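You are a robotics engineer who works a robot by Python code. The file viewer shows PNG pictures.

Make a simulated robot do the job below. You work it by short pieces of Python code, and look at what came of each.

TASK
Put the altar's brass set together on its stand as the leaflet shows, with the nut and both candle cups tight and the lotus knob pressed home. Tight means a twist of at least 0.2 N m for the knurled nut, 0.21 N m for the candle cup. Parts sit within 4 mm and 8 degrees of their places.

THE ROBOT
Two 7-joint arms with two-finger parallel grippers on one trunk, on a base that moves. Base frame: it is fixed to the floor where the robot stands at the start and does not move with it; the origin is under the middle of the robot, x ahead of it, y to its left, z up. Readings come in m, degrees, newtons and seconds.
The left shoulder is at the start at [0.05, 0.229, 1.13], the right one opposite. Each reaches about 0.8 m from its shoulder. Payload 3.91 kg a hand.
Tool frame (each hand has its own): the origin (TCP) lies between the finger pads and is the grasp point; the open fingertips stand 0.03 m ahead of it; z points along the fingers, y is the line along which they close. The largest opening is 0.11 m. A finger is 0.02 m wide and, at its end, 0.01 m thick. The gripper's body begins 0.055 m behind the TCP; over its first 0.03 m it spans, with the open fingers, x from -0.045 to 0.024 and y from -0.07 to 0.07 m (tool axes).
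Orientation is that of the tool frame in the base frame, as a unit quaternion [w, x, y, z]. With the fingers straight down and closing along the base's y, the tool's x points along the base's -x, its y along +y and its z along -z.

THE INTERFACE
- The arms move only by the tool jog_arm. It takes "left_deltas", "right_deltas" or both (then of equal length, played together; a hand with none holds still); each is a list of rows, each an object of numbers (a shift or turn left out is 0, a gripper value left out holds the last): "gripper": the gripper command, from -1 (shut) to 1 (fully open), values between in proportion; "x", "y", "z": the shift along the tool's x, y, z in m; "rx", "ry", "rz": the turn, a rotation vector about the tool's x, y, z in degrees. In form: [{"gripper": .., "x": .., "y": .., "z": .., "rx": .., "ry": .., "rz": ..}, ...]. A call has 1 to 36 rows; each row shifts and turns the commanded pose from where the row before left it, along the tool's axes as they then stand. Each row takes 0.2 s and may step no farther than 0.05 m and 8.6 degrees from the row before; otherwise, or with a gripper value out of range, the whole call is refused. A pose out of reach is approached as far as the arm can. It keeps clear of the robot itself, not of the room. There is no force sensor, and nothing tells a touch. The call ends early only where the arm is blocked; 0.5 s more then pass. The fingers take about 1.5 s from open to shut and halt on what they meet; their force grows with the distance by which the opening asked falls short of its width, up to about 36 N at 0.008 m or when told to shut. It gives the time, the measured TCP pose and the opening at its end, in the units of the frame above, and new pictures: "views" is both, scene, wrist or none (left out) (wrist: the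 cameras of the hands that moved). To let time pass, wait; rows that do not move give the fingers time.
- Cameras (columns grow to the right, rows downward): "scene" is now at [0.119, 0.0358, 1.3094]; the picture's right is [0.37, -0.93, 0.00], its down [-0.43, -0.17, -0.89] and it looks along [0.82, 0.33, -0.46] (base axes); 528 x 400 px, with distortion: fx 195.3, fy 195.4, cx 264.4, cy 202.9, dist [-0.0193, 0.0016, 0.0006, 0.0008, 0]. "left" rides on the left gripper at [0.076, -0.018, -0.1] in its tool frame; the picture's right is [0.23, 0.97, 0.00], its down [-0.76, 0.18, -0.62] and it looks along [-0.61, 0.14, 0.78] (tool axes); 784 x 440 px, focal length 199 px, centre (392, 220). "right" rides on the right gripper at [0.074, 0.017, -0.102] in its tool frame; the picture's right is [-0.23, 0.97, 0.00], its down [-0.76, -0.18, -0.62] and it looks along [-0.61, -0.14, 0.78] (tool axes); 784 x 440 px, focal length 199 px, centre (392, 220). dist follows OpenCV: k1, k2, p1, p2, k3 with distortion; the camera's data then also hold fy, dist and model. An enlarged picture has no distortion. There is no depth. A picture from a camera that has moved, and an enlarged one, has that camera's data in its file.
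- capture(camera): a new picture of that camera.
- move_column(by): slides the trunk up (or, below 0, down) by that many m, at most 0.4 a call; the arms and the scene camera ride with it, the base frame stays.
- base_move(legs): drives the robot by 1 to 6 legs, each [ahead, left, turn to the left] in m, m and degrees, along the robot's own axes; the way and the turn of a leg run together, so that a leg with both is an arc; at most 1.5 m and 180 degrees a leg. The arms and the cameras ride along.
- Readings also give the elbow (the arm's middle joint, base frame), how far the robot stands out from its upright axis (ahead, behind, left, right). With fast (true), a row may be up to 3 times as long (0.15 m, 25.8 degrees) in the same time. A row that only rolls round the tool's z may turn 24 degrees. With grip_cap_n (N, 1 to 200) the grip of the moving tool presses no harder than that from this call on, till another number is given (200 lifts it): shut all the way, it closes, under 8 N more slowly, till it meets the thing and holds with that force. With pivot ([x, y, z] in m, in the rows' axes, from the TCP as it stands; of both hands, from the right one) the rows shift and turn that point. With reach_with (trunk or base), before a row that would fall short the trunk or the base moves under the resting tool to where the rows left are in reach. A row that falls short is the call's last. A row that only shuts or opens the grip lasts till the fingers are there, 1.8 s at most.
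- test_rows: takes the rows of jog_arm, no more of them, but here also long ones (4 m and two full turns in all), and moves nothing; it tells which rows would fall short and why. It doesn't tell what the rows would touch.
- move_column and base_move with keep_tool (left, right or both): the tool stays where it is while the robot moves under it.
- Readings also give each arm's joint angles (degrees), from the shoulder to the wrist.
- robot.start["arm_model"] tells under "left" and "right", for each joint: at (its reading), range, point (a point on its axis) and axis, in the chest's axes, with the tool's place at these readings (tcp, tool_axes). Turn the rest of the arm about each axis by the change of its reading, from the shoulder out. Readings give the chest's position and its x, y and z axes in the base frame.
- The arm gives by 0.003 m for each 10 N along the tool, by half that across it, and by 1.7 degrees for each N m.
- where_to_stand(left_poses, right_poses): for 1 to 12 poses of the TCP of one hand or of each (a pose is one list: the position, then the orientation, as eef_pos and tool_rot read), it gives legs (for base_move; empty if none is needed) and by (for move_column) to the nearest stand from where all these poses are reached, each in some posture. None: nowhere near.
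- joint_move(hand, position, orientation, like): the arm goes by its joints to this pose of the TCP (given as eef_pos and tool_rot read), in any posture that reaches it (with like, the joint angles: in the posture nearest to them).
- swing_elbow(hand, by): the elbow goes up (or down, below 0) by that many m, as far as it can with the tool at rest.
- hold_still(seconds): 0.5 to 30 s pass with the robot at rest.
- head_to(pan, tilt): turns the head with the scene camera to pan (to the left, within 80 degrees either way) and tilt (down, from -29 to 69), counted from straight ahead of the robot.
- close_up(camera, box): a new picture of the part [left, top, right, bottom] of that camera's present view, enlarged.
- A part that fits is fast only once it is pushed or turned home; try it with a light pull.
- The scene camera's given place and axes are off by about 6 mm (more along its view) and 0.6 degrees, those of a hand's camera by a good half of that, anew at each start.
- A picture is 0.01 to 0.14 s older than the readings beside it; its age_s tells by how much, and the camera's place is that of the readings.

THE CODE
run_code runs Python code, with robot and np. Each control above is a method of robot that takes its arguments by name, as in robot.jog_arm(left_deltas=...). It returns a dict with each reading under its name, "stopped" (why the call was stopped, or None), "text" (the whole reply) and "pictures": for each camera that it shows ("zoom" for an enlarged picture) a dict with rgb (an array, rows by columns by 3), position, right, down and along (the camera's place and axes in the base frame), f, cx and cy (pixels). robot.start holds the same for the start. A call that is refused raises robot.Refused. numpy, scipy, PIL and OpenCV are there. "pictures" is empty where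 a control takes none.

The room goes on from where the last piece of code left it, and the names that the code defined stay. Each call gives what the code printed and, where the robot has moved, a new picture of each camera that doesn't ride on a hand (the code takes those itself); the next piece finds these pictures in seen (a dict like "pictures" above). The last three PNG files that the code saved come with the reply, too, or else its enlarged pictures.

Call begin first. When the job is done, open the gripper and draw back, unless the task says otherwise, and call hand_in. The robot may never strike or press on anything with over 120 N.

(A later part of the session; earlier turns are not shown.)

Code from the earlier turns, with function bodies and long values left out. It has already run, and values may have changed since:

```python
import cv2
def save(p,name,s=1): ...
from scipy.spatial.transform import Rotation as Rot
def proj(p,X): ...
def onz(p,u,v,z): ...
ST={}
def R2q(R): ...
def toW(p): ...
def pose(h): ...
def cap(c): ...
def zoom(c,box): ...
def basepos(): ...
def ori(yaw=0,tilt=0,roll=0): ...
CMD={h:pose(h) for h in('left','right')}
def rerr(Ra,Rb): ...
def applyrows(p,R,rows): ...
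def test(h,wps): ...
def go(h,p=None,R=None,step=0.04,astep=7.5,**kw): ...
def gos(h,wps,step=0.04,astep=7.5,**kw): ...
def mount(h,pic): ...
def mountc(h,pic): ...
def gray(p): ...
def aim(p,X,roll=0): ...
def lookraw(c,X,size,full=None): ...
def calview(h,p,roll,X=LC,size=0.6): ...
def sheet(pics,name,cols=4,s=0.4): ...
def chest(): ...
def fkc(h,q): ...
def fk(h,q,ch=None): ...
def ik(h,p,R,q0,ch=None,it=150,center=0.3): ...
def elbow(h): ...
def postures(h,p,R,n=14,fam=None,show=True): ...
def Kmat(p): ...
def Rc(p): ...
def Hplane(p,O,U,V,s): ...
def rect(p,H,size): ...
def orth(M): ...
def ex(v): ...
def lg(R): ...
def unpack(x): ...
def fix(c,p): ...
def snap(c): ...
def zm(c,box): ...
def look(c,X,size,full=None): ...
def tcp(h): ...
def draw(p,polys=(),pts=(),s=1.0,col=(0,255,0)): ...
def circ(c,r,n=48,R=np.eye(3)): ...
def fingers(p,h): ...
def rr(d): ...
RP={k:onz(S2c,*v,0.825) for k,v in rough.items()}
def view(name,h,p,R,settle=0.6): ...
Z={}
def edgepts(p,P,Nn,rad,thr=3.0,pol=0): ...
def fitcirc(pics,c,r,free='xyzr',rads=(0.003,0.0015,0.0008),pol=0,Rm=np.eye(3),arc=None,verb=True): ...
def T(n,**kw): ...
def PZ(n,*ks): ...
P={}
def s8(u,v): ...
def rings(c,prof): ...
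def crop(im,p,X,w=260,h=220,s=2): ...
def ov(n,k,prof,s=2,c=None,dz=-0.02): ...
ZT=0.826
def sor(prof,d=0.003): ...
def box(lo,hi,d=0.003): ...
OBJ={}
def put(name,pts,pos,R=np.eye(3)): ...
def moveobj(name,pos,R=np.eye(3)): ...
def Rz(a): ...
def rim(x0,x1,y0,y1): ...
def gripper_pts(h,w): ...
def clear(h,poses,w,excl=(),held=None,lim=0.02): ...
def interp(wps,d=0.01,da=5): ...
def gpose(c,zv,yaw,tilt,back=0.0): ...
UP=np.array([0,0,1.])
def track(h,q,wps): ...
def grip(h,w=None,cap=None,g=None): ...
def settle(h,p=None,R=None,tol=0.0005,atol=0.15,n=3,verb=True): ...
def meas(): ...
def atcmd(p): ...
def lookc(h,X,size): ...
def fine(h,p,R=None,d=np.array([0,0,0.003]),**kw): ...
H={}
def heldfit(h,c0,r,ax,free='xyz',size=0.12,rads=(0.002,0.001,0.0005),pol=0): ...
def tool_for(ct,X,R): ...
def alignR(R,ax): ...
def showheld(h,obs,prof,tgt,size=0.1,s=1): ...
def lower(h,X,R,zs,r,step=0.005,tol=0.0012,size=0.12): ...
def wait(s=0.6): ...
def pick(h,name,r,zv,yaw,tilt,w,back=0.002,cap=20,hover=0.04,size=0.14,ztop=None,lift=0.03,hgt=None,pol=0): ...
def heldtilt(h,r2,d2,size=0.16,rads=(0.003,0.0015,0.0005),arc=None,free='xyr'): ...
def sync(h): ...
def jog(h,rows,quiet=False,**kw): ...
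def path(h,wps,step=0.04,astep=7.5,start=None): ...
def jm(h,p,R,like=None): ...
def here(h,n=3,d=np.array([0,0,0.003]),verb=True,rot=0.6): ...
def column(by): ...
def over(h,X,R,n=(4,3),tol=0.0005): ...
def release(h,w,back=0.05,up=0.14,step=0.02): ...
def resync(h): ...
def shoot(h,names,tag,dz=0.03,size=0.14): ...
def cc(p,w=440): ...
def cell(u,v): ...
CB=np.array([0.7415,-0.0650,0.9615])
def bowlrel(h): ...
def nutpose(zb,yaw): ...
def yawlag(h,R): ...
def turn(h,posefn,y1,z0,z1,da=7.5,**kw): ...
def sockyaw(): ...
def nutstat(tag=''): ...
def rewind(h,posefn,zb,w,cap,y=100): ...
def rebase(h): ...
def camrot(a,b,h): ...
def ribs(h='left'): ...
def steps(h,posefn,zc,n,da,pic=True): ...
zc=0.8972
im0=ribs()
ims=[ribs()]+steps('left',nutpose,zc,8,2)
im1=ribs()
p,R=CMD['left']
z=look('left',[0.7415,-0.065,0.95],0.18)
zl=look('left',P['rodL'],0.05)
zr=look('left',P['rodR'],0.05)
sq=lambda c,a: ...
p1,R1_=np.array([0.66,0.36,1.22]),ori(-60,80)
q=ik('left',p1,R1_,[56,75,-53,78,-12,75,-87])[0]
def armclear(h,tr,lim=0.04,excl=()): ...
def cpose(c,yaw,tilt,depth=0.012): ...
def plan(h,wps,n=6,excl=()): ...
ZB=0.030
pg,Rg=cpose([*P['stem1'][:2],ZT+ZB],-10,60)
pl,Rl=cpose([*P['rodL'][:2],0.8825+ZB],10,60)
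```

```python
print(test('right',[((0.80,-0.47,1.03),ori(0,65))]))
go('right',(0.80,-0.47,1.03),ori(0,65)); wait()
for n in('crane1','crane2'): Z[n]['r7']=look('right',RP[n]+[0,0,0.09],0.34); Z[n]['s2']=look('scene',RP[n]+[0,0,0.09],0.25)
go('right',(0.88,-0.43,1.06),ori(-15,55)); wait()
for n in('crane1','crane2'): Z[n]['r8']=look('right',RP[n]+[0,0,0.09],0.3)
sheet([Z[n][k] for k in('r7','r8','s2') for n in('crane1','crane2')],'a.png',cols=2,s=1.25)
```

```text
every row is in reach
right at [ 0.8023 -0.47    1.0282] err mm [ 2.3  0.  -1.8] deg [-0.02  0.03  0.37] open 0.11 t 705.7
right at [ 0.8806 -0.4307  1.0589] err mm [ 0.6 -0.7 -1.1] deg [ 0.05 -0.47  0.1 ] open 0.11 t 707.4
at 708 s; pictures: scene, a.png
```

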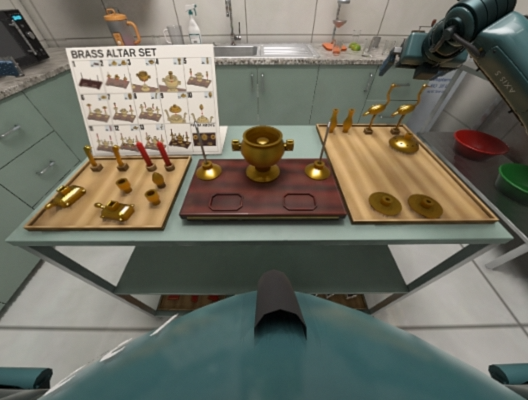

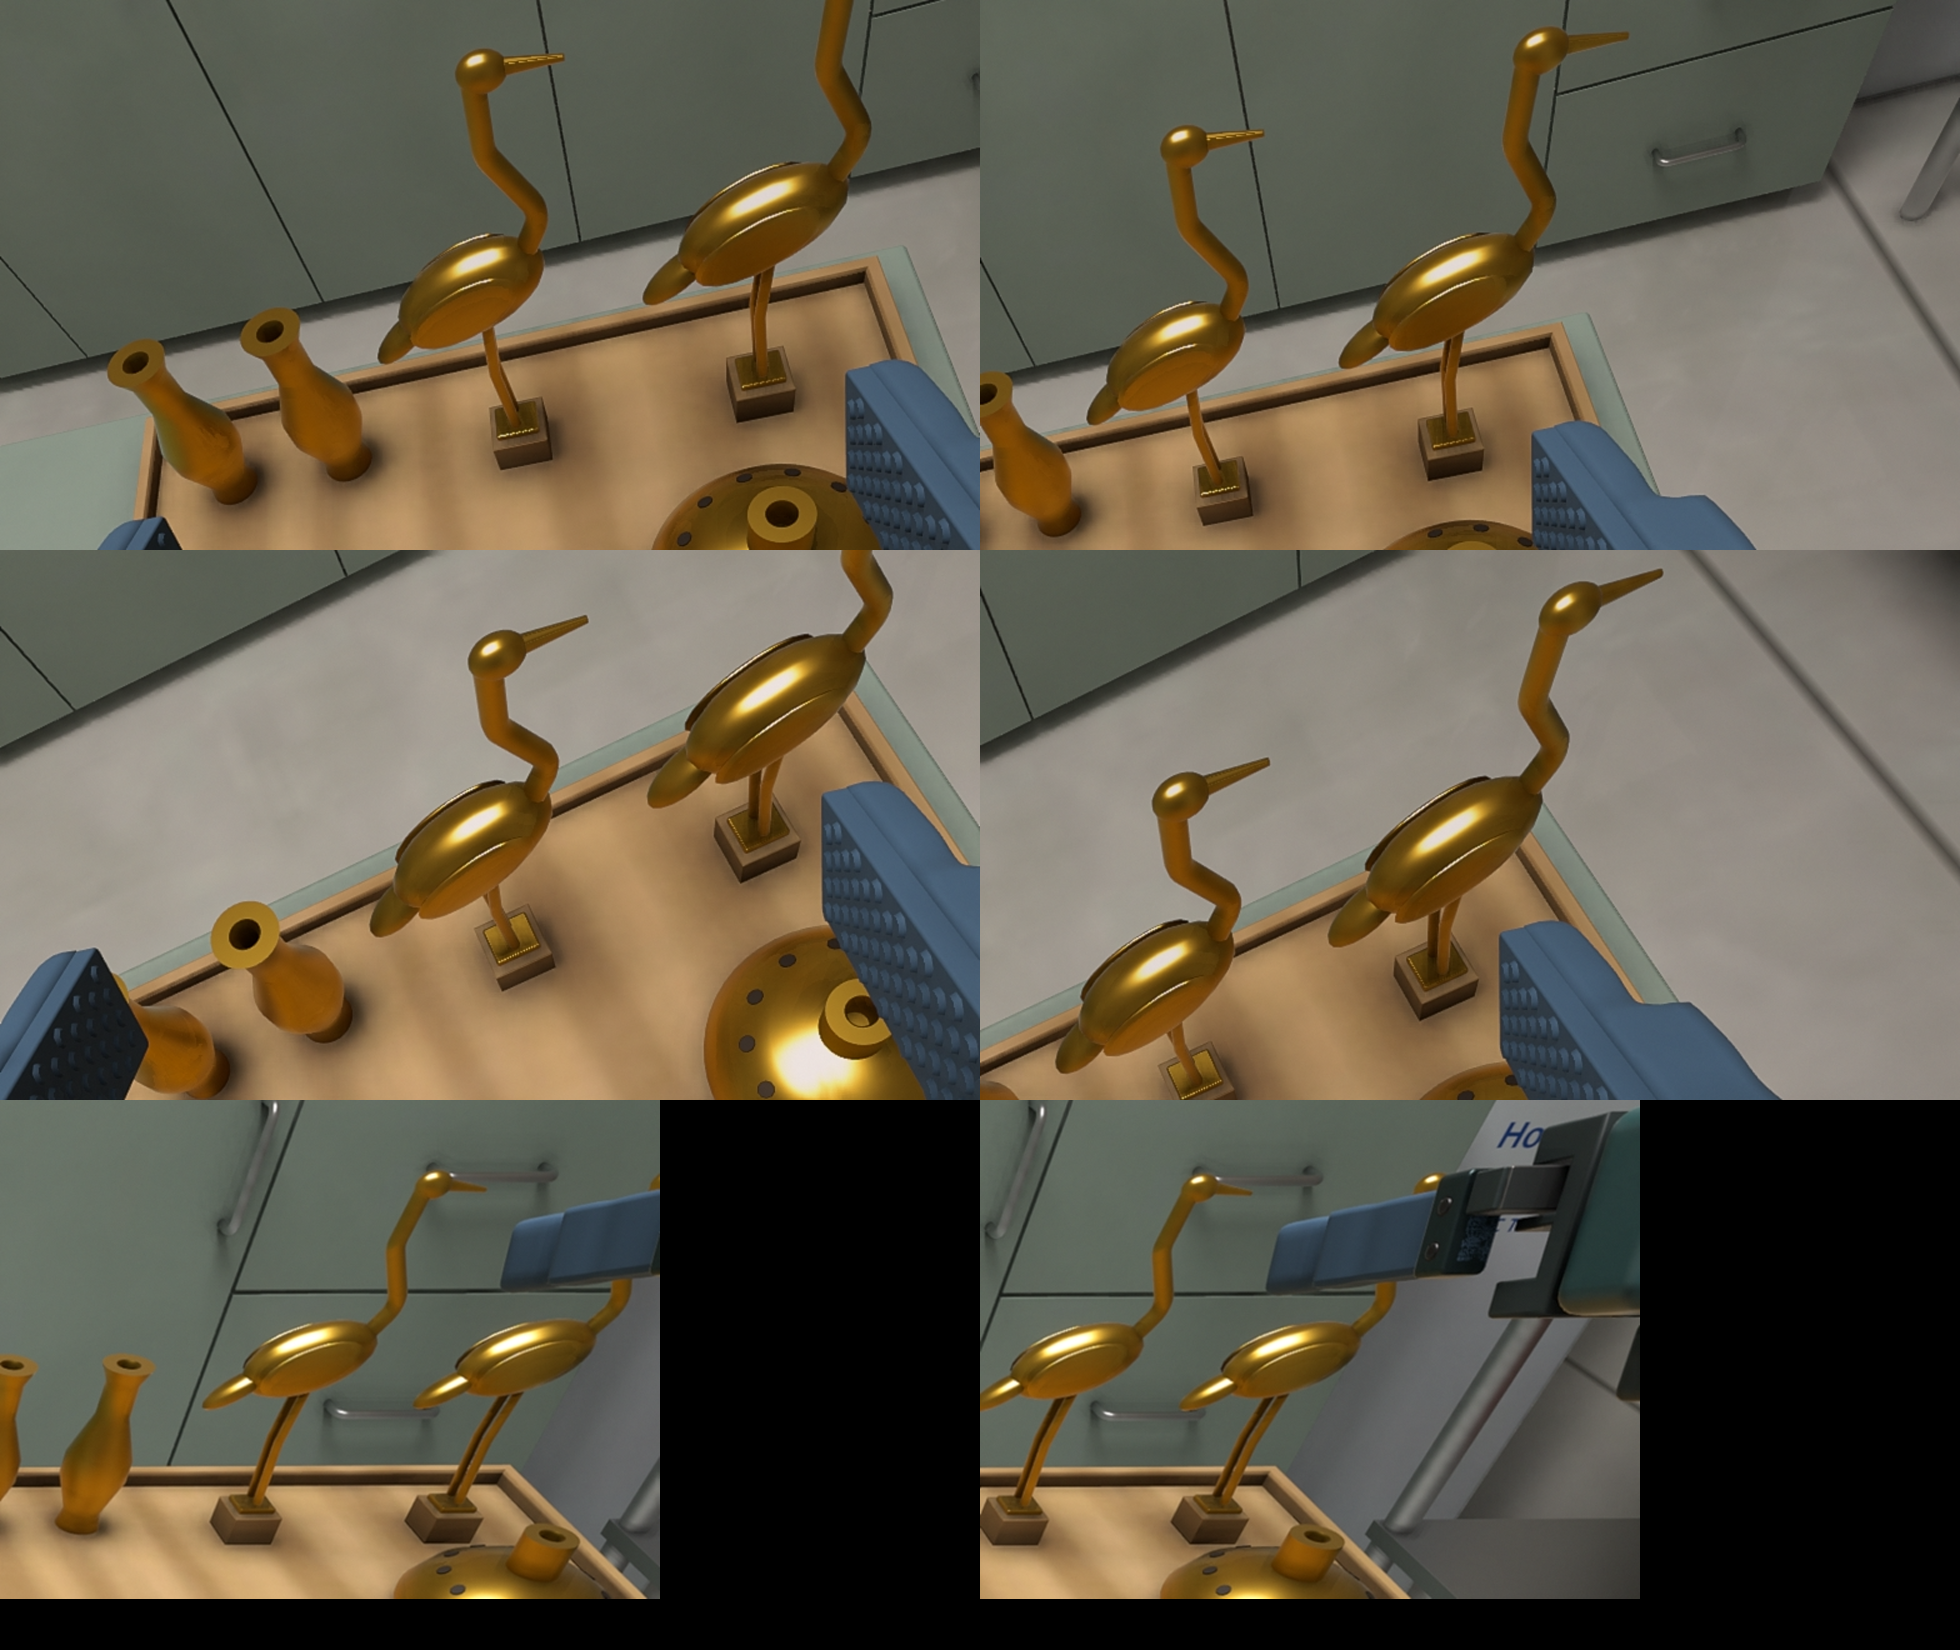

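```python
def cl(u,v): return ((u%980)/1.25,(v%550)/1.25)
K1={}
K1['tail']=T('crane1',r7=cl(381,362),r8=cl(373,934),s2=cl(204,1407))
K1['beak']=T('crane1',r7=cl(564,57),r8=cl(587,619),s2=cl(486,1190))
K1['head']=T('crane1',r7=cl(481,71),r8=cl(497,654),s2=cl(433,1185))
K1['neck']=T('crane1',r7=cl(537,215),r8=cl(547,762),s2=cl(398,1305))
K1['body']=T('crane1',r7=cl(471,290),r8=cl(473,847),s2=cl(311,1358))
K1['hFL']=T('crane1',r7=cl(493,441),r8=cl(497,967),s2=cl(222,1519))
K1['hFR']=T('crane1',r7=cl(551,431),r8=cl(555,943),s2=cl(281,1519))
K1['hBR']=T('crane1',r7=cl(542,398),r8=cl(530,906))
K2={}
K2['tail']=T('crane2',r7=cl(1342,365),r8=cl(1332,944),s2=cl(1181,1409))
K2['beak']=T('crane2',r7=cl(1628,35),r8=cl(1662,572))
K2['head']=T('crane2',r7=cl(1540,50),r8=cl(1570,607))
K2['body']=T('crane2',r7=cl(1453,290),r8=cl(1455,845))
K2['hFL']=T('crane2',r7=cl(1424,456),r8=cl(1420,996),s2=cl(1187,1520))
K2['hFR']=T('crane2',r7=cl(1483,446),r8=cl(1478,968),s2=cl(1248,1520))
```

```text
crane1 [ 0.995  -0.4082  0.8909] [0.7 0.3 0.6]
crane1 [ 0.9953 -0.4939  0.983 ] [0.3 0.1 0.2]
crane1 [ 0.9963 -0.4709  0.9847] [0.3 0.1 0.3]
crane1 [ 0.9947 -0.4777  0.9371] [0.4 0.5 0.3]
crane1 [ 0.9951 -0.4494  0.9135] [0.3 0.2 0.4]
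crane1 [ 0.9925 -0.4393  0.8351] [0.6 2.7 2.2]
crane1 [ 0.9888 -0.4646  0.8382] [0.7 0.8 0.3]
crane1 [ 1.0053 -0.4625  0.8412] [0. 0.]
crane2 [ 0.995  -0.5087  0.8906] [0.3 0.3 0.3]
crane2 [ 0.9949 -0.5942  0.983 ] [0.3 0.3]
crane2 [ 0.9958 -0.5712  0.9848] [0.3 0.3]
crane2 [ 0.9947 -0.5498  0.9136] [0.3 0.3]
crane2 [ 0.9906 -0.5393  0.8355] [0.5 2.8 2.7]
crane2 [ 0.9876 -0.564   0.8381] [1.3 1.1 0.6]
at 708 s; pictures: none, as the robot has not moved
```

```python
def tube(pts,r):
    out=[]
    for a,b in zip(pts[:-1],pts[1:]):
        a=np.array(a,float);b=np.array(b,float); L=np.linalg.norm(b-a); Rm=Rot.align_vectors([(b-a)/L],[UP])[0].as_matrix()
        out.append(sor([(0.001,0),(r,0),(r,L),(0.001,L)])@Rm.T+a)
    return np.vstack(out)
def ellip(c,ax,pitch=0):
    s=sor([(np.sin(a),-np.cos(a)) for a in np.linspace(0,np.pi,14)],0.15)
    return (s*ax)@Rot.from_euler('x',pitch,degrees=True).as_matrix().T+c
# crane facing -y, origin under the peg, z from the tray floor
CR=np.vstack([box([-.008,-.008,.003],[.008,.008,.017]),tube([[0.004,0,.017],[0.004,0,.075]],.003),tube([[-.004,0,.017],[-.004,0,.075]],.003),ellip([0,0.002,0.0875],[0.0155,0.028,0.0135],-20),tube([[0,.022,.078],[0,.0435,.065]],.005),tube([[0,-.02,.098],[0,-.026,.111],[0,-.016,.135],[0,-.019,.158]],.004),tube([[0,-.013,.159],[0,-.0425,.157]],.005)])
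put('crane1',CR,[0.995,-0.4515,ZT]); put('crane2',CR,[0.995,-0.5517,ZT])
put('cholders',np.vstack([box([0.984,y-.0115,ZT],[1.007,y+.0115,0.84]) for y in(-0.4515,-0.5517)]),[0,0,0])
def stempath(n,yaw):
    pg,Rg=cpose([*P[n][:2],ZT+ZB],yaw,60); f=np.array([np.cos(np.radians(yaw)),np.sin(np.radians(yaw)),0])
    return [(pg-0.03*f+0.17*UP,Rg),(pg-0.03*f+0.01*UP,Rg),(pg,Rg)]
for n,yaw in(('stem1',-2),('stem1',0),('stem2',-10),('stem2',-15)):
    w=stempath(n,yaw); print(n,yaw,clear('right',interp(w),0.044,excl=('stem1',) if n=='stem2' else ()))
w=stempath('stem1',-2); pg,Rg=w[-1]
res=plan('right',w+[(pg+0.21*UP-[0.03,0,0],Rg),(pl+0.15*UP,Rl),(pl,Rl)])
```

```text
stem1 -2 {'fing-stem1': np.float64(5.0), 'fing-stem2': np.float64(5.7), 'fing-rims': np.float64(12.8), 'fing-table': np.float64(15.4), 'body-rims': np.float64(19.6)}
stem1 0 {'fing-stem1': np.float64(5.1), 'fing-stem2': np.float64(5.0), 'fing-rims': np.float64(12.6), 'fing-table': np.float64(15.5), 'body-rims': np.float64(19.5)}
stem2 -10 {'fing-stem2': np.float64(5.1), 'fing-crane1': np.float64(10.2), 'fing-table': np.float64(15.4)}
stem2 -15 {'fing-stem2': np.float64(5.1), 'fing-crane1': np.float64(13.2), 'fing-table': np.float64(15.4)}
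margin 16 [  99.   33.  -89.   66.   55.  -50. -133.] -> [  97.   -7. -102.   90.   36.  -79.  -81.] elbow z 1.01 {}
margin 14 [ 100.   33.  -91.   66. -125.   50.   48.] -> [ 105.   -9. -110.   90. -138.   74.  105.] elbow z 1.02 {}
margin -185 [ 74. -20.  37.  66. -28. -67. 158.] -> [ 22. -23. -32.  94. -42. -78. 172.] elbow z 0.79 {'footB': 34, 'rodR': 15, 'stand': 11, 'table': 8, 'bowl': 37}
at 708 s; pictures: none, as the robot has not moved
```

```python
grip('right',0.044)
gos('right',[((0.88,-0.33,1.06),Rg),w[0]]); resync('right')
print(test('right',w[1:]+[(pg+0.21*UP-[0.03,0,0],Rg),(pl+0.15*UP,Rl),(pl,Rl)]))
go('right',w[1][0]+0.05*UP,Rg,step=0.02); wait(); za=look('right',P['stem1']-[0,0,0.03],0.14)
go('right',*w[1],step=0.012); here('right',2)
zb_=lookc('right',P['stem1']-[0,0,0.03],0.18)
c,r=fitcirc([za,zb_],P['stem1'],0.012,free='xyzr',rads=(0.002,0.001,0.0005))
c,r=fitcirc([zb_],P['stem1'],0.012,free='xy',rads=(0.002,0.001,0.0005))
SP=[(0.012,0.9077),(0.017,0.856),(0.0105,0.826)]
sheet([draw(za,rings(c,SP)),draw(zb_,rings(c,SP))],'a.png',cols=2,s=1.25)
```

```text
right opening 0.044 None
right at [ 0.9586 -0.3132  1.0328] err mm [-0.   1.4 -2.2] deg [ 0.32 -0.22 -0.  ] open 0.044 t 711.4
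right jm [ 0.9594 -0.3145  1.045 ] [0.9 0.  0. ] [-0.17 -0.14 -0.29] [90.2, 31.6, -72.1, 65.2, -133.7, 57.1, 40.6] None t 712.6
every row is in reach
right at [ 0.9584 -0.3157  0.9236] err mm [-0.2 -1.1 -1.4] deg [-0.17 -0.14 -0.29] open 0.044 t 714.1
right at [ 0.9594 -0.313   0.8753] err mm [0.8 1.5 0.3] deg [-0.13 -0.14 -0.13] open 0.044 t 716.1
  bias [0.3 0.3 0.4] [-0.2  -0.14 -0.26] sd [0.  0.2 0.2]
circ [ 1.0059 -0.3158  0.907 ] dia 24.0 med 0.05 n 141
circ [ 1.0051 -0.316   0.9076] dia 24.0 med 0.1 n 69
at 718 s; pictures: scene, a.png
```

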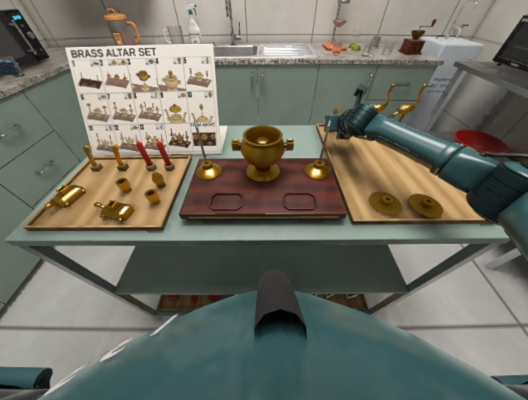

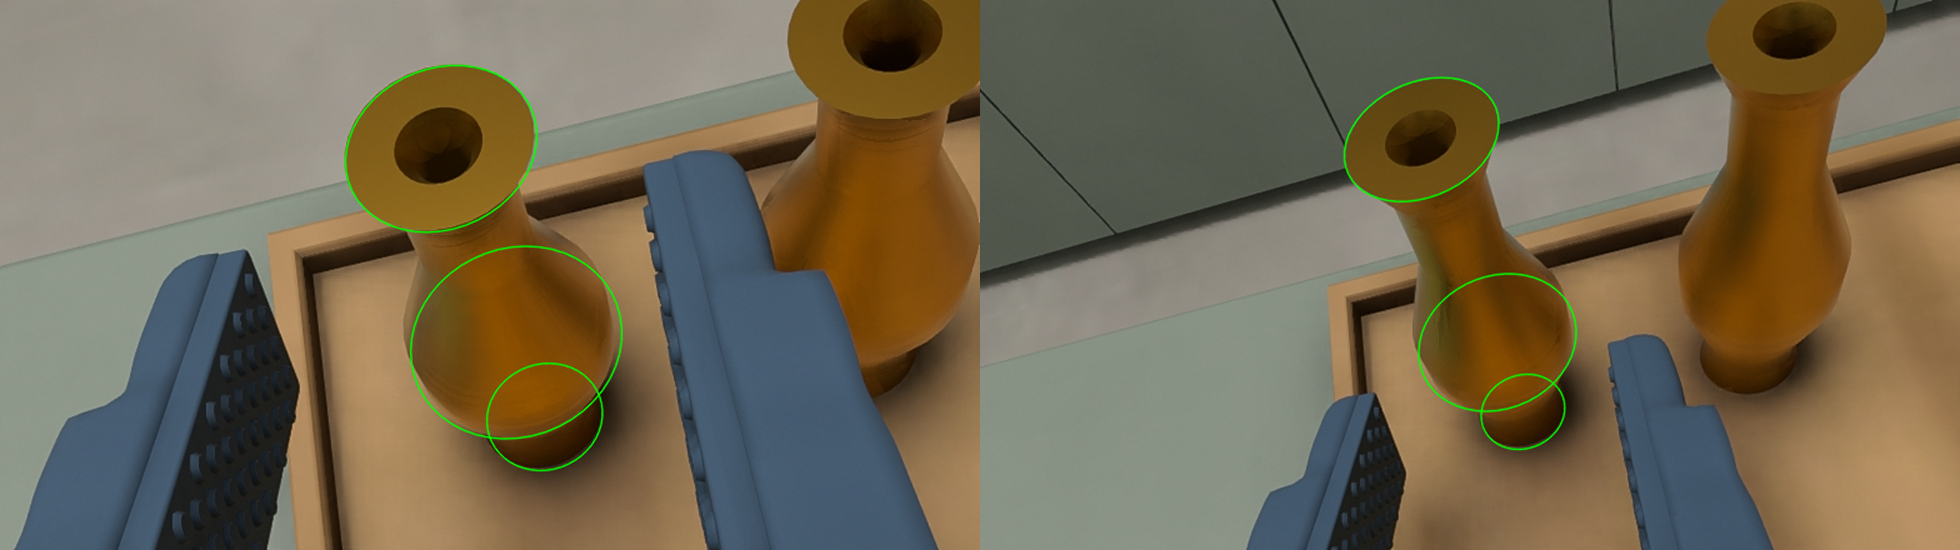

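```python
ZB=0.034
def relfit(h,X,r,size=0.12,free='xyz',rads=(0.002,0.001,0.0005),pol=0):
    z=lookc(h,X,size); c,_=fitcirc([z],X,r,free=free,rads=rads,verb=False,pol=pol); return c,z
def stemgrip(n,yaw,c):
    h='right'
    pg,Rg=cpose([c[0],c[1],ZT+ZB],yaw,60); go(h,pg,Rg,step=0.008); wait()
    for i in range(3):
        c,z=relfit(h,c,0.012,size=0.14); t,R=z['tcp']; ct=R.T@(c-t); print('  top in tool',np.round(ct*1000,2))
        if abs(ct[1]+0.0003)<0.00025: break
        pg=pg+R[:,1]*(ct[1]+0.0003); fine(h,pg,Rg,quiet=True)
    ax=R.T@UP
    H[h]=dict(ct=ct,ax=ax,hgt=0.0815,name=n,r=0.012)
    i0=heldtilt(h,0.0105,0.0815,size=0.1,rads=(0.0015,0.0007),arc=(0.1,1.1),free='xy')
    grip(h,g=-1,cap=20); wait()
    c1,i1=heldfit(h,ct,0.012,ax,size=0.14)
    go(h,pg+0.02*UP,step=0.005); wait()
    c2,i2=heldfit(h,c1,0.012,ax,size=0.14); H[h]['ct']=c2
    i3=heldtilt(h,0.0105,0.0815,size=0.1,rads=(0.0015,0.0007),arc=(0.1,1.1),free='xy')
    return [i0,i1,i2,i3]
ims=stemgrip('stem1',-2,c); sheet(ims,'a.png',cols=2,s=1.2)
```

```text
right at [ 0.9878 -0.3168  0.8689] err mm [-1.7 -1.4 -0.1] deg [-0.11 -0.15  0.28] open 0.044 t 719.6
  top in tool [41.24 -0.94 -3.83]
  top in tool [41.44 -0.59 -3.92]
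  top in tool [41.52  0.4  -3.91]
  lower circle off [-1.14  0.82  0.  ] dia 21.0 deg [-0.8   0.58]
right opening 0.0316 None
  held [41.   -0.34 -4.72] dia 24.0 moved [-0.94  0.77 -0.05]
right at [ 0.989  -0.3143  0.8877] err mm [-0.5  1.  -1.3] deg [-0.08  0.01  0.27] open 0.0316 t 727.8
  held [40.99 -0.33 -4.84] dia 24.0 moved [-0.11 -0.    0.06]
  lower circle off [-0.13 -0.08  0.  ] dia 21.0 deg [-0.09 -0.05]
at 728 s; pictures: scene, a.png
```

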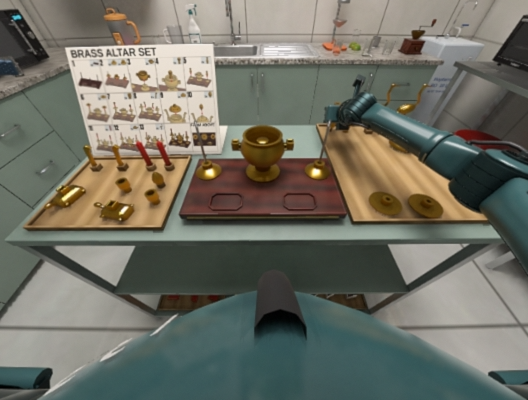

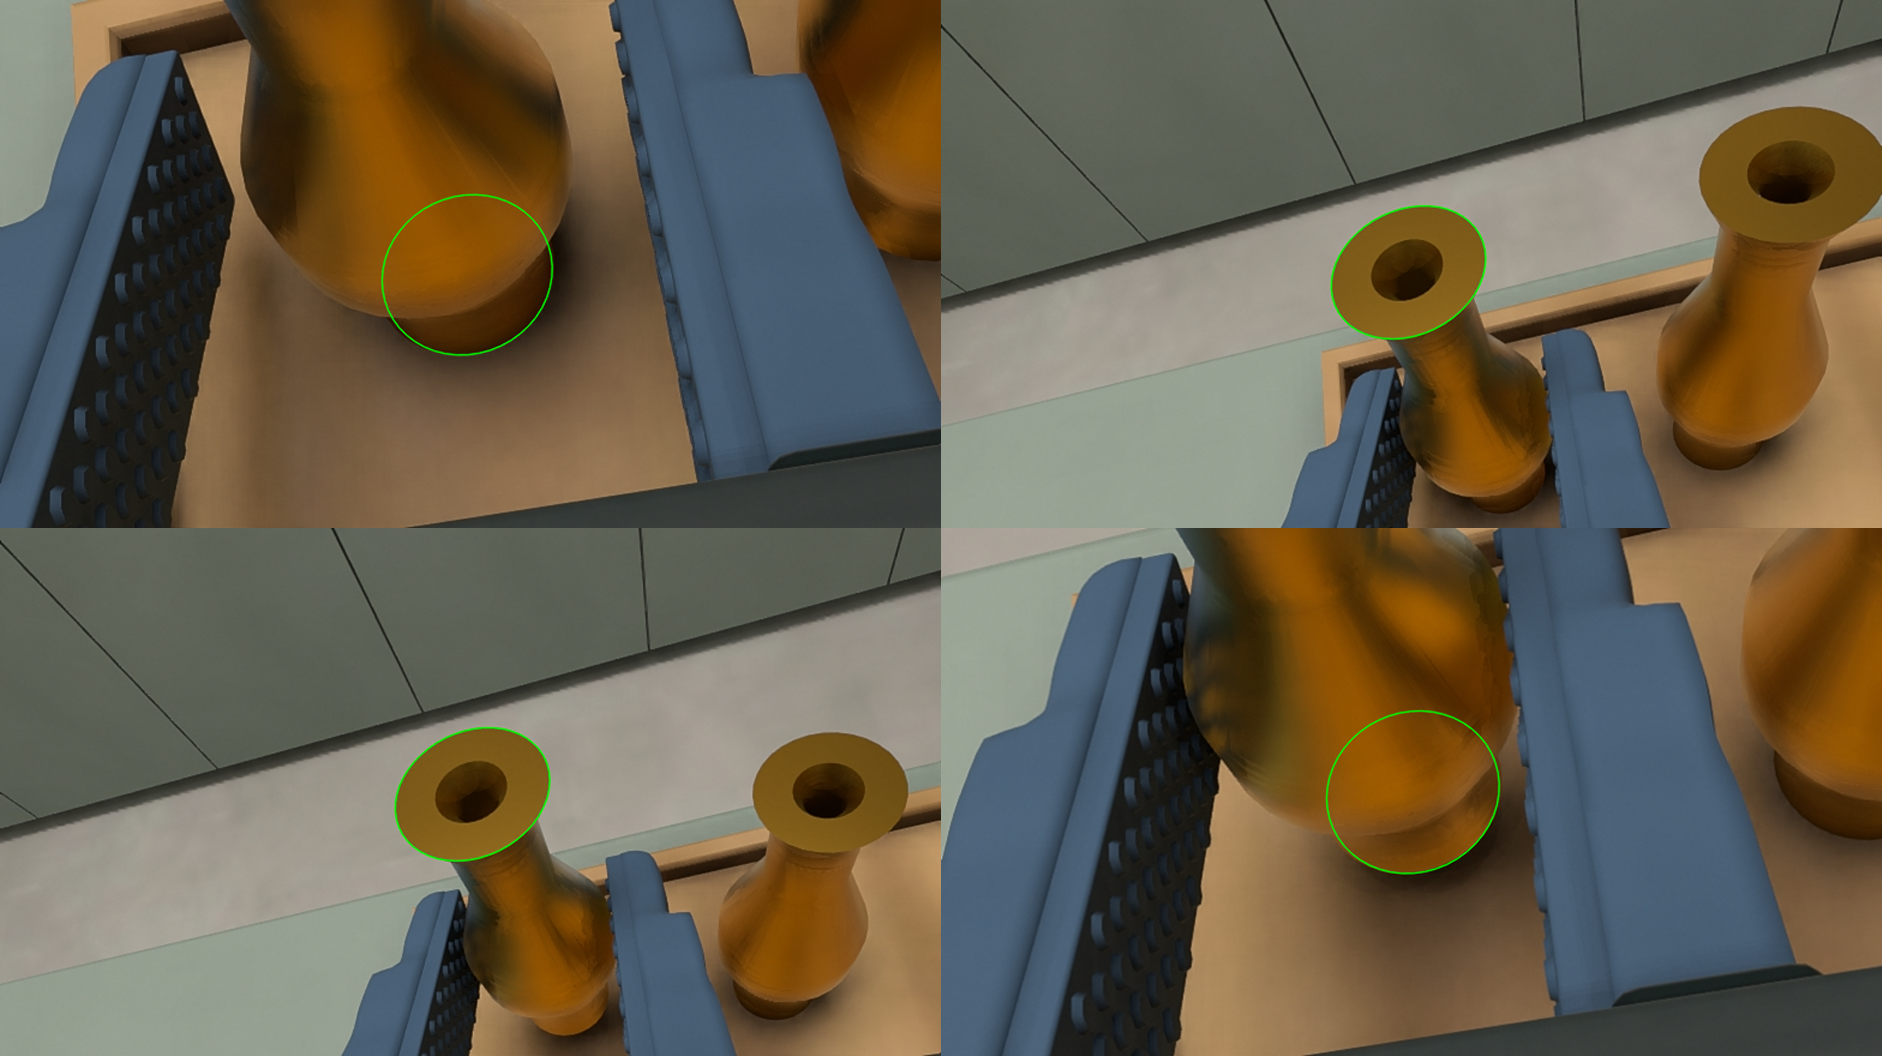

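```python
ct=H['right']['ct']; Rl=alignR(ori(10,60),H['right']['ax']); hg=0.0815
p,R=CMD['right']
ptop=P['rodL']+[0,0,hg+0.012]
gos('right',[(tool_for(ct,[0.98,-0.315,1.11],R),R),(tool_for(ct,[0.80,-0.1,1.11],Rl),Rl),(tool_for(ct,ptop+0.015*UP,Rl),Rl),(tool_for(ct,ptop,Rl),Rl)],step=0.025,astep=4)
po,Ro=np.array([0.73,0.27,1.0]),ori(-85,88)
print(clear('left',interp([CMD['left'],(po,Ro)]),0.11,lim=0.04),test('left',[(po,Ro)]))
go('left',po,Ro); here('right',3)
SPr=[(0.012,0),(0.0085,0.010),(0.0165,0.046),(0.0105,0.0815)]
ims=showheld('right',['left','scene'],SPr,P['rodL']+[0,0,0.04],size=0.2)
sheet(ims,'a.png',cols=2,s=1.25)
```

```text
right at [0.7242 0.0773 1.0498] err mm [-2.1 -0.5 -0.8] deg [-0.09 -0.13 -0.09] open 0.0316 t 734.6
{} every row is in reach
left at [0.7283 0.2682 0.9984] err mm [-1.7 -1.8 -1.6] deg [ 0.03 -0.1   0.17] open 0.1095 t 735.8
  bias [-1.4 -0.7 -0.4] [-0.02 -0.03  0.02] sd [0.5 0.6 1.1]
  top [0.7416 0.0812 1.0894] off [-0.7  0.2 54.3] tilt [0.07 0.05]
at 739 s; pictures: scene, a.png
```

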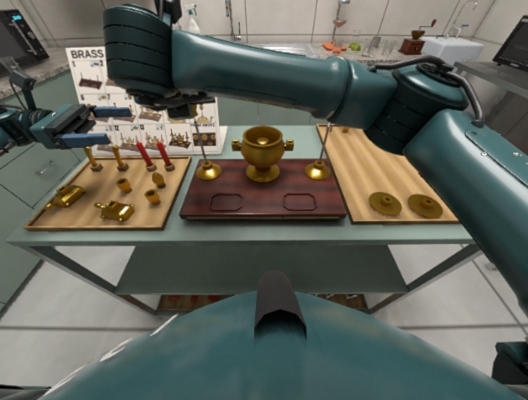

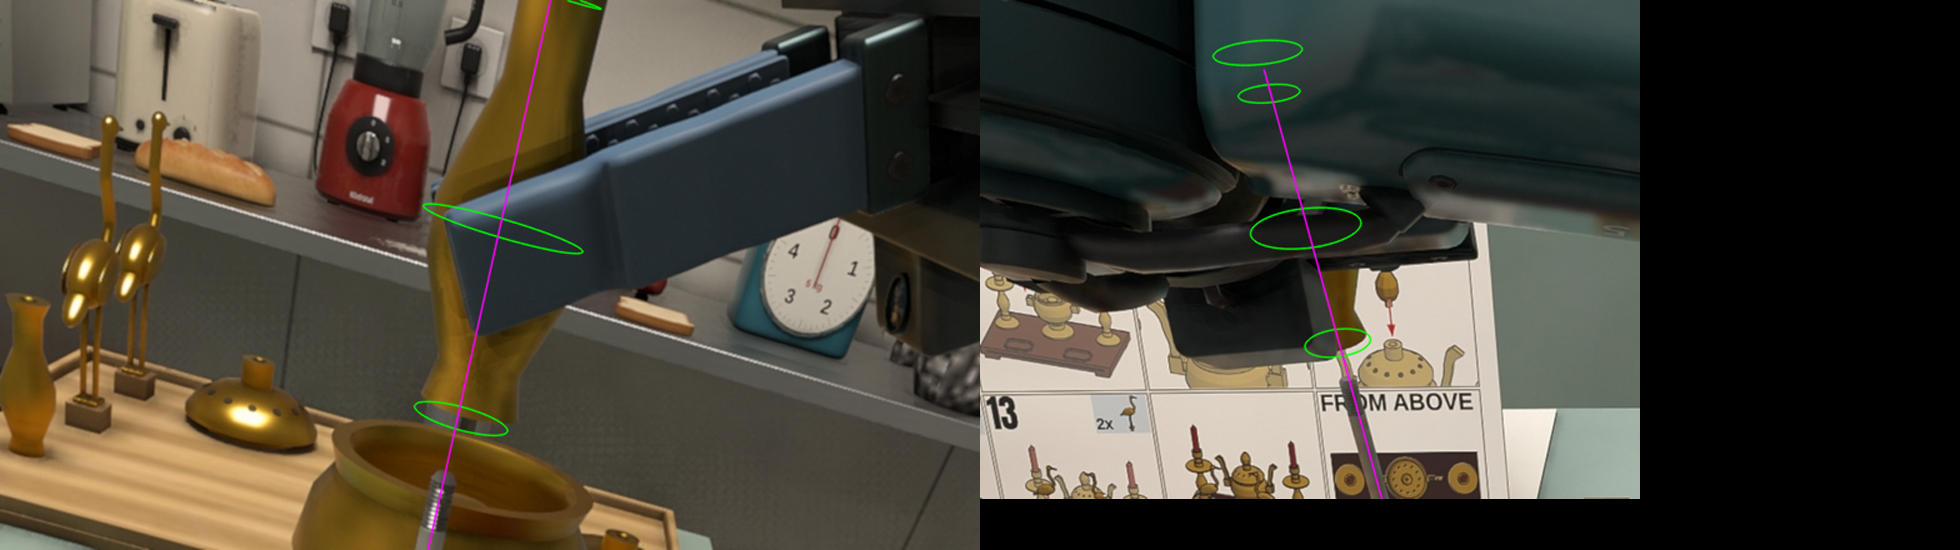

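```python
def sil(z,top,prof,ds,rad=0.003,thr=2.5):
    """offset (m) of the outline's middle from the vertical line through top, at depths ds; along the horizontal direction across the view"""
    v=np.array(top)-z['position']; v[2]=0; v/=np.linalg.norm(v); e=np.array([v[1],-v[0],0]); out=[];dots=[]
    for d in ds:
        r=np.interp(d,[p[1] for p in prof],[p[0] for p in prof]); c=np.array(top)-d*UP; o=[]
        for sg in(-1,1):
            A=proj(z,c+sg*r*e); Bq=proj(z,c+sg*(r+0.001)*e); sc=np.linalg.norm(Bq-A)*1000; n=(Bq-A)/np.linalg.norm(Bq-A)
            Q,ok=edgepts(z,A[None],n[None],rad*sc,thr=thr); o.append(sg*(r+(Q[0]-A)@n/sc) if ok[0] else np.nan); dots.append(Q[0])
        out.append(((o[0]+o[1])/2,(o[1]-o[0])/2))
    return np.array(out),e,dots
def dd(im,dots):
    im=im.copy()
    for q in dots: cv2.circle(im,(int(q[0]),int(q[1])),1,(0,255,0),-1)
    return im
STP=[(0.012,0),(0.0082,0.007),(0.008,0.014),(0.0105,0.028),(0.0165,0.046),(0.0135,0.061),(0.009,0.073),(0.0105,0.0815)]
def stemside(obs,rod,zb):
    top=np.r_[P[rod][:2],zb+0.0815]; z=look(obs,top-0.058*UP,0.26)
    ds=np.array([0.010,0.013,0.016,0.019,0.022,0.025,0.070,0.072,0.074,0.076,0.078]); o,e,dots=sil(z,top,STP,ds)
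    o2,e,d2=sil(z,P[rod],[(0.003,0),(0.003,1)],np.array([0.015,0.018,0.021,0.024]),rad=0.002)
    print('dir',e,'\n stem',np.round(o[:,0]*1000,1),'\n r',np.round(o[:,1]*1000,1),'\n rod',np.round(o2[:,0]*1000,1),np.round(o2[:,1]*1000,1))
    up=np.nanmedian(o[:6,0]); lo=np.nanmedian(o[6:,0]); rd=np.nanmedian(o2[:,0]); tilt=np.degrees((up-lo)/0.0565)
    print(' bottom off',round((lo-rd)*1000,2),'tilt',round(tilt,2)); return (lo-rd),tilt,e,dd(z['rgb'],dots+d2)
fine('right',tool_for(ct,P['rodL']+[0,0,hg+0.005],Rl),Rl)
off,tilt,e,im=stemside('left','rodL',P['rodL'][2]+0.005)
t,R=tcp('right'); z=look('right',P['rodL']+[0,0,0.035],0.2)
sheet([im,draw(z,[circ(t+R@(ct-H['right']['ax']*d),r) for r,d in SPr]+[(np.array([P['rodL']-0.1*UP,P['rodL']+0.09*UP]),(255,0,255))])],'a.png',cols=2,s=1.25)
```

```text
right at [0.7276 0.0792 1.0439] err mm [1.3 1.4 0.3] deg [ 0.02 -0.04 -0.02] open 0.0316 t 740.3
dir [-0.9994 -0.0342  0.    ] 
 stem [0.6 0.7 0.7 0.7 0.7 0.6 0.3 0.6 0.2 0.2 0.8] 
 r [ 7.8  7.8  7.8  7.9  7.8  8.8  8.9  8.7  9.6 10.1 10.4] 
 rod [ 0.1  0.  -0.1 -0.7] [3.1 3.1 2.8 3.6]
 bottom off 0.35 tilt 0.36
at 741 s; pictures: scene, a.png
```

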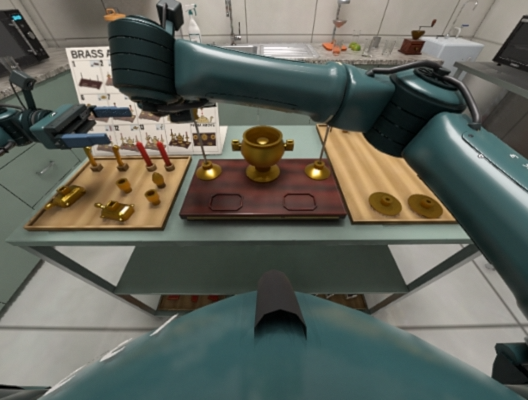

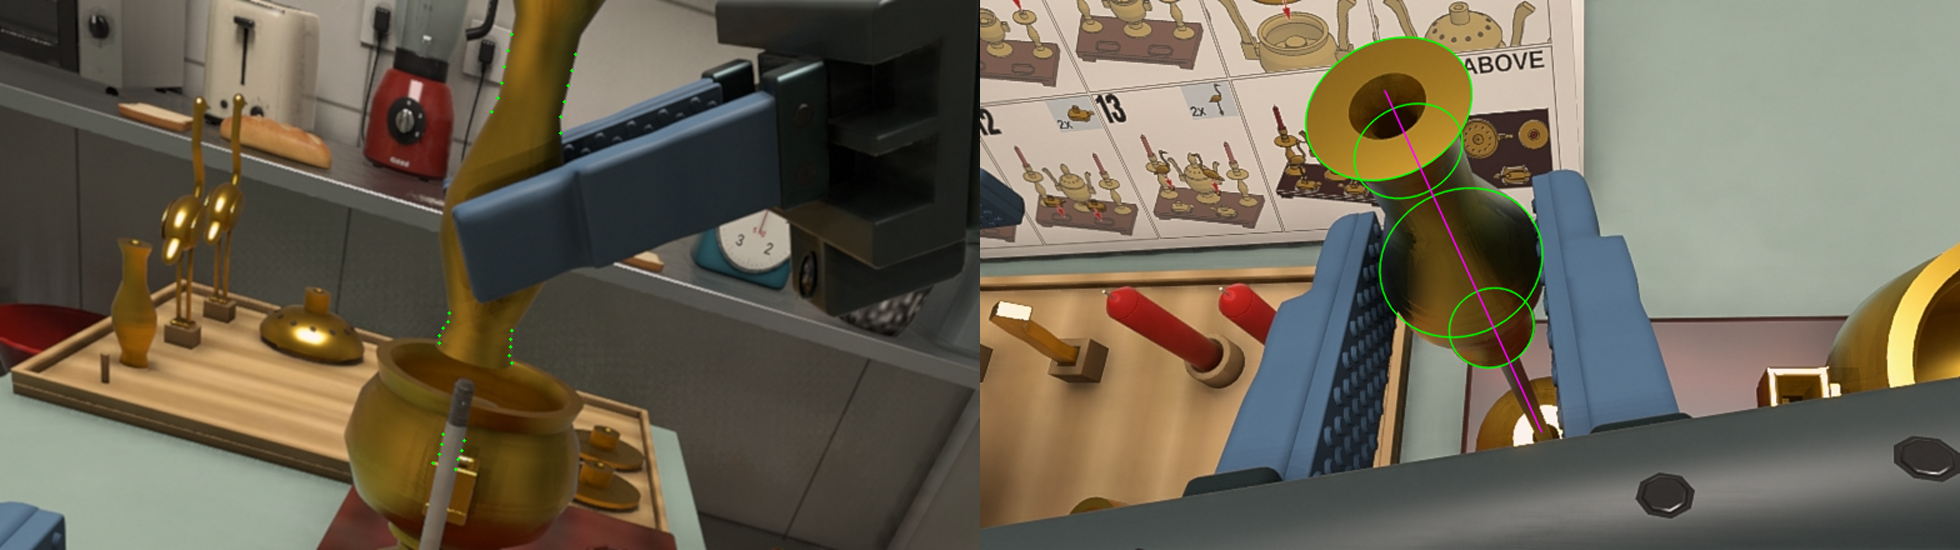

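```python
put('pegs',np.vstack([sor([(0.003,0),(0.003,0.028)])+[P[n][0],P[n][1],ZT] for n in('stem1','stem2')]),[0,0,0])
zt=P['rodL'][2]+hg; zf=0.8828+hg
X=P['rodL']+[0.0003,0,0]
ims=lower('right',X,Rl,[zt-0.005,zt-0.015,zt-0.03,zt-0.05,zt-0.07,zt-0.09,zf+0.004,zf+0.001],0.012,size=0.14,tol=0.002)
sheet(ims[-1:]+[look('left',[0.742,0.081,0.92],0.22)],'a.png',cols=2,s=1.2)
```

```text
right at [0.7288 0.0778 1.0335] err mm [ 2.1  0.  -0.1] deg [-0.08 -0.03 -0.07] open 0.0316 t 741.9
  held [41.06 -0.3  -5.05] dia 24.0 moved [-0.14 -0.05  0.17]
  top [0.7441 0.0808 1.0714] off [ 1.4 -0.2 -0.2]
right at [0.7271 0.0792 1.0249] err mm [0.4 1.5 1.3] deg [ 0.01 -0.14 -0.03] open 0.0316 t 743.2
  held [41.09 -0.3  -5.15] dia 24.0 moved [-0.21 -0.07  0.24]
  top [0.7425 0.0814 1.0623] off [-0.2  0.4  0.8]
right at [0.7272 0.078  1.0096] err mm [0.5 0.2 1. ] deg [ 0.03  0.12 -0.03] open 0.0316 t 744.6
  held [41.08 -0.26 -5.14] dia 24.0 moved [-0.2  -0.11  0.22]
  top [0.7429 0.081  1.0479] off [ 0.2 -0.   1.3]
right at [0.7271 0.0791 0.9903] err mm [0.4 1.4 1.7] deg [ 0.07 -0.04 -0.11] open 0.0316 t 746.2
  held [41.37 -0.12 -5.8 ] dia 24.0 moved [-0.6  -0.31  0.8 ]
  top [0.7429 0.0814 1.0288] off [0.3 0.4 2.2]
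right at [0.7267 0.0784 0.9701] err mm [-0.   0.7  1.5] deg [-0.04 -0.03  0.08] open 0.0316 t 748.0
  held [41.13 -0.25 -5.21] dia 24.0 moved [-0.23 -0.12  0.3 ]
  top [0.7426 0.081  1.0083] off [-0.   0.   1.8]
right at [0.7267 0.0787 0.949 ] err mm [-0.   1.   0.4] deg [-0.07  0.13 -0.08] open 0.0316 t 749.7
  held [41.11 -0.29 -5.05] dia 24.0 moved [-0.1  -0.06  0.21]
  top [0.7424 0.0808 0.9872] off [-0.2 -0.2  0.6]
right at [0.7285 0.0775 0.9301] err mm [ 1.8 -0.2 -0.3] deg [ 0.01 -0.14 -0.03] open 0.0316 t 751.4
  held [41.09 -0.33 -4.89] dia 24.0 moved [ 0.   -0.    0.11]
  top [0.7436 0.0807 0.9697] off [ 0.9 -0.3  1.4]
right at [0.7279 0.0784 0.9286] err mm [1.3 0.7 1.2] deg [-0.04  0.07  0.09] open 0.0316 t 752.3
  held [41.08 -0.33 -4.89] dia 24.0 moved [0.01 0.   0.11]
  top [0.7433 0.0813 0.9659] off [0.6 0.3 0.6]
at 753 s; pictures: scene, a.png
```

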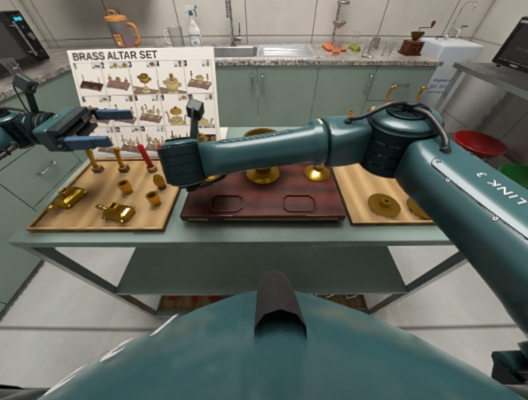

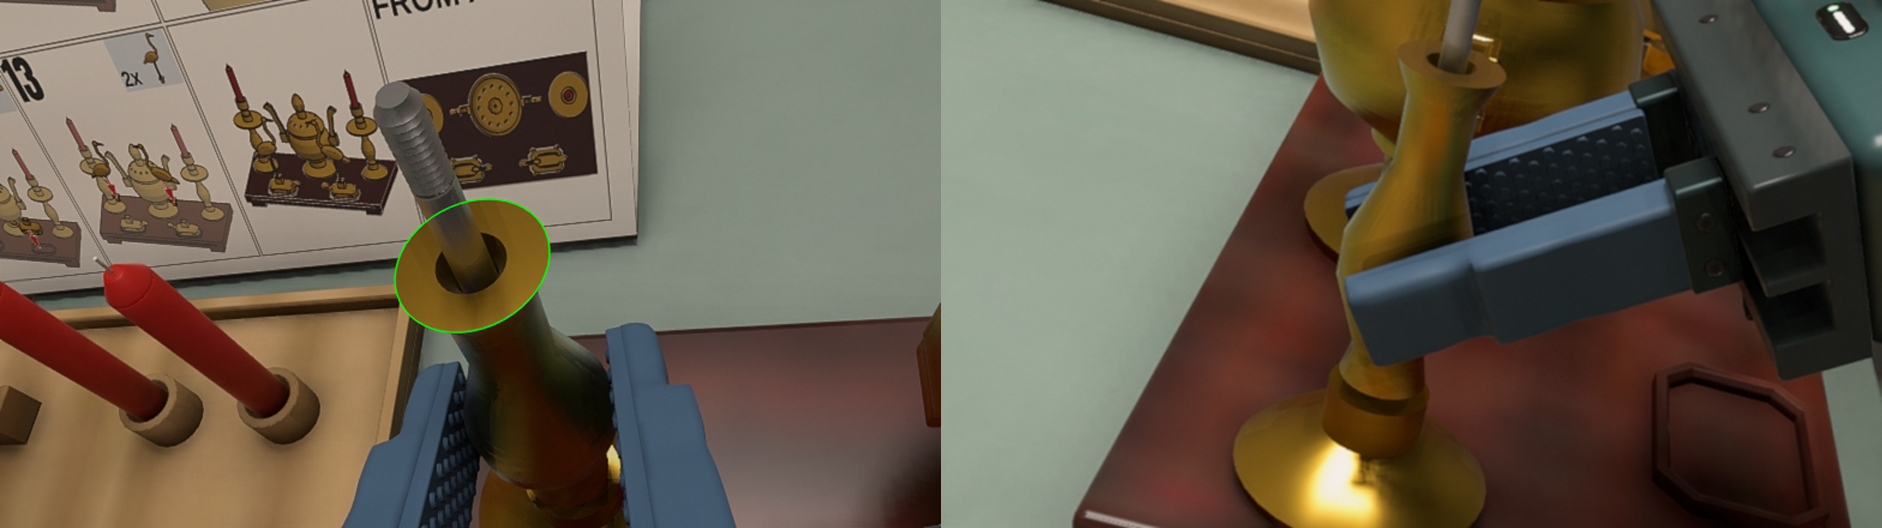

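```python
lower('right',X,Rl,[zf-0.002],0.012,size=0.14,tol=0.002,step=0.002)
release('right',0.044,back=0.045,up=0.14)
moveobj('stem1',[P['rodL'][0],P['rodL'][1],0.8828])
chk=look('left',[0.742,0.081,0.92],0.22)
w=stempath('stem2',-12); pg,Rg=w[-1]
print(clear('right',interp(w+[(pg+0.06*UP,Rg)]),0.044),clear('right',interp([(pg,Rg),(pg+0.2*UP,Rg)]),0.032))
print(test('right',[((0.78,-0.2,1.09),ori(0,60)),((0.88,-0.36,1.06),Rg),w[0]]+w[1:]))
gos('right',[((0.78,-0.2,1.09),ori(0,60)),((0.88,-0.36,1.06),Rg),w[0]]); resync('right')
print(armclear('right',track('right',ST['right_joint angles'],w)))
go('right',*w[1],step=0.015); here('right',2)
c,zb_=relfit('right',P['stem2'],0.012,size=0.18); print(c)
sheet([chk,draw(zb_,rings(c,SP))],'a.png',cols=2,s=1.25)
```

```text
right at [0.7277 0.0781 0.9239] err mm [ 1.   0.4 -0.5] deg [-0.09 -0.13 -0.09] open 0.0316 t 753.5
  held [41.08 -0.33 -4.89] dia 24.0 moved [0.   0.   0.11]
  top [0.7436 0.0808 0.9627] off [ 0.9 -0.2  0.4]
right opening 0.0436 None
right at [0.6874 0.0719 1.0872] err mm [-0.9  0.9  0.3] deg [-0.13  0.13  0.01] open 0.0436 t 757.5
{'fing-stem2': np.float64(5.2), 'fing-crane1': np.float64(3.5), 'fing-pegs': np.float64(14.9), 'fing-table': np.float64(19.4)} {'fing-stem2': np.float64(0.4), 'fing-table': np.float64(19.4), 'fing-crane1': np.float64(6.8), 'fing-pegs': np.float64(13.2)}
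every row is in reach
right at [ 0.9605 -0.3607  1.0404] err mm [1.4 0.7 1.4] deg [0.25 0.14 0.35] open 0.0436 t 761.8
right jm [ 0.9589 -0.3609  1.0488] [-0.2  0.6 -0.2] [0.25 0.14 0.35] [94.7, 33.7, -80.3, 63.2, -133.9, 58.4, 49.2] None t 762.5
{}
right at [ 0.9588 -0.3602  0.8787] err mm [-0.4  1.3 -0.3] deg [-0.05  0.11 -0.08] open 0.0436 t 765.4
  bias [-1.   0.4 -0.4] [-0.02  0.14  0.08] sd [0.2 0.6 0.3]
[ 1.0058 -0.3705  0.906 ]
at 768 s; pictures: scene, a.png
```

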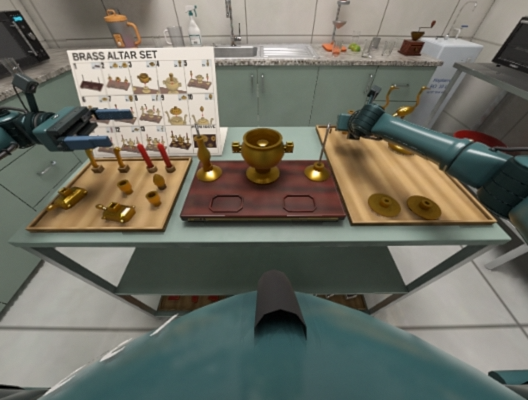

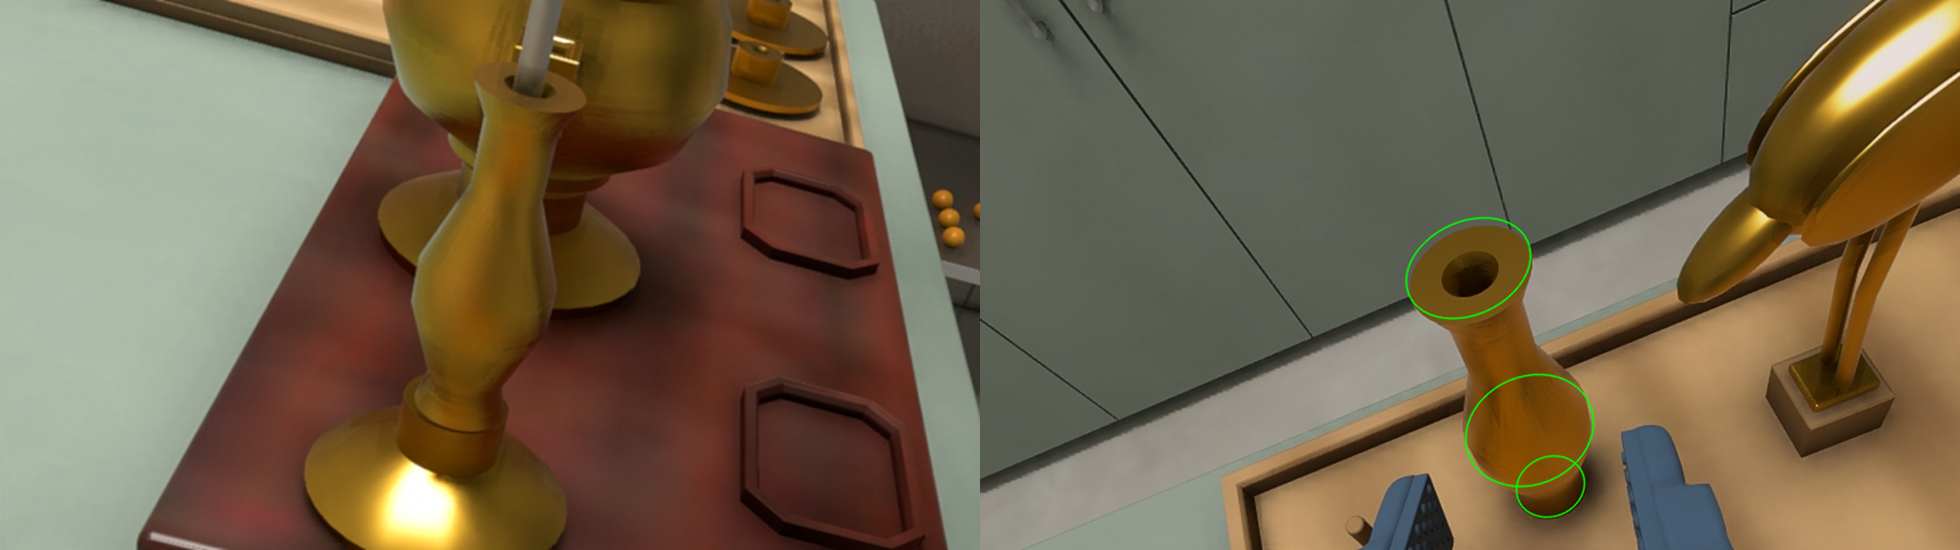

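```python
c0=onz(zb_,(1470-980)/1.25,274/1.25,0.907); c,_=fitcirc([zb_],c0,0.012,free='xyz',rads=(0.001,0.0005))
ZB=0.032
ims=stemgrip('stem2',-12,c); sheet(ims,'a.png',cols=2,s=1.2)
```

```text
circ [ 1.0058 -0.3705  0.906 ] dia 24.0 med 0.02 n 69
right at [ 0.9905 -0.3694  0.8676] err mm [-0.1 -2.1  0.6] deg [ 0.1  -0.51  0.09] open 0.0436 t 768.9
  top in tool [41.89 -0.26 -6.58]
  lower circle off [-0.02 -0.01  0.  ] dia 21.0 deg [-0.02 -0.01]
right opening 0.031 None
  held [41.87 -0.5  -6.56] dia 24.0 moved [ 0.06  0.23 -0.03]
right at [ 0.9906 -0.3695  0.8872] err mm [ 0.  -2.2  0.2] deg [ 0.04 -0.33  0.03] open 0.031 t 772.5
  held [41.89 -0.48 -6.61] dia 24.0 moved [-0.04 -0.01  0.05]
  lower circle off [-0.06 -0.05  0.  ] dia 21.0 deg [-0.04 -0.04]
at 773 s; pictures: scene, a.png
```

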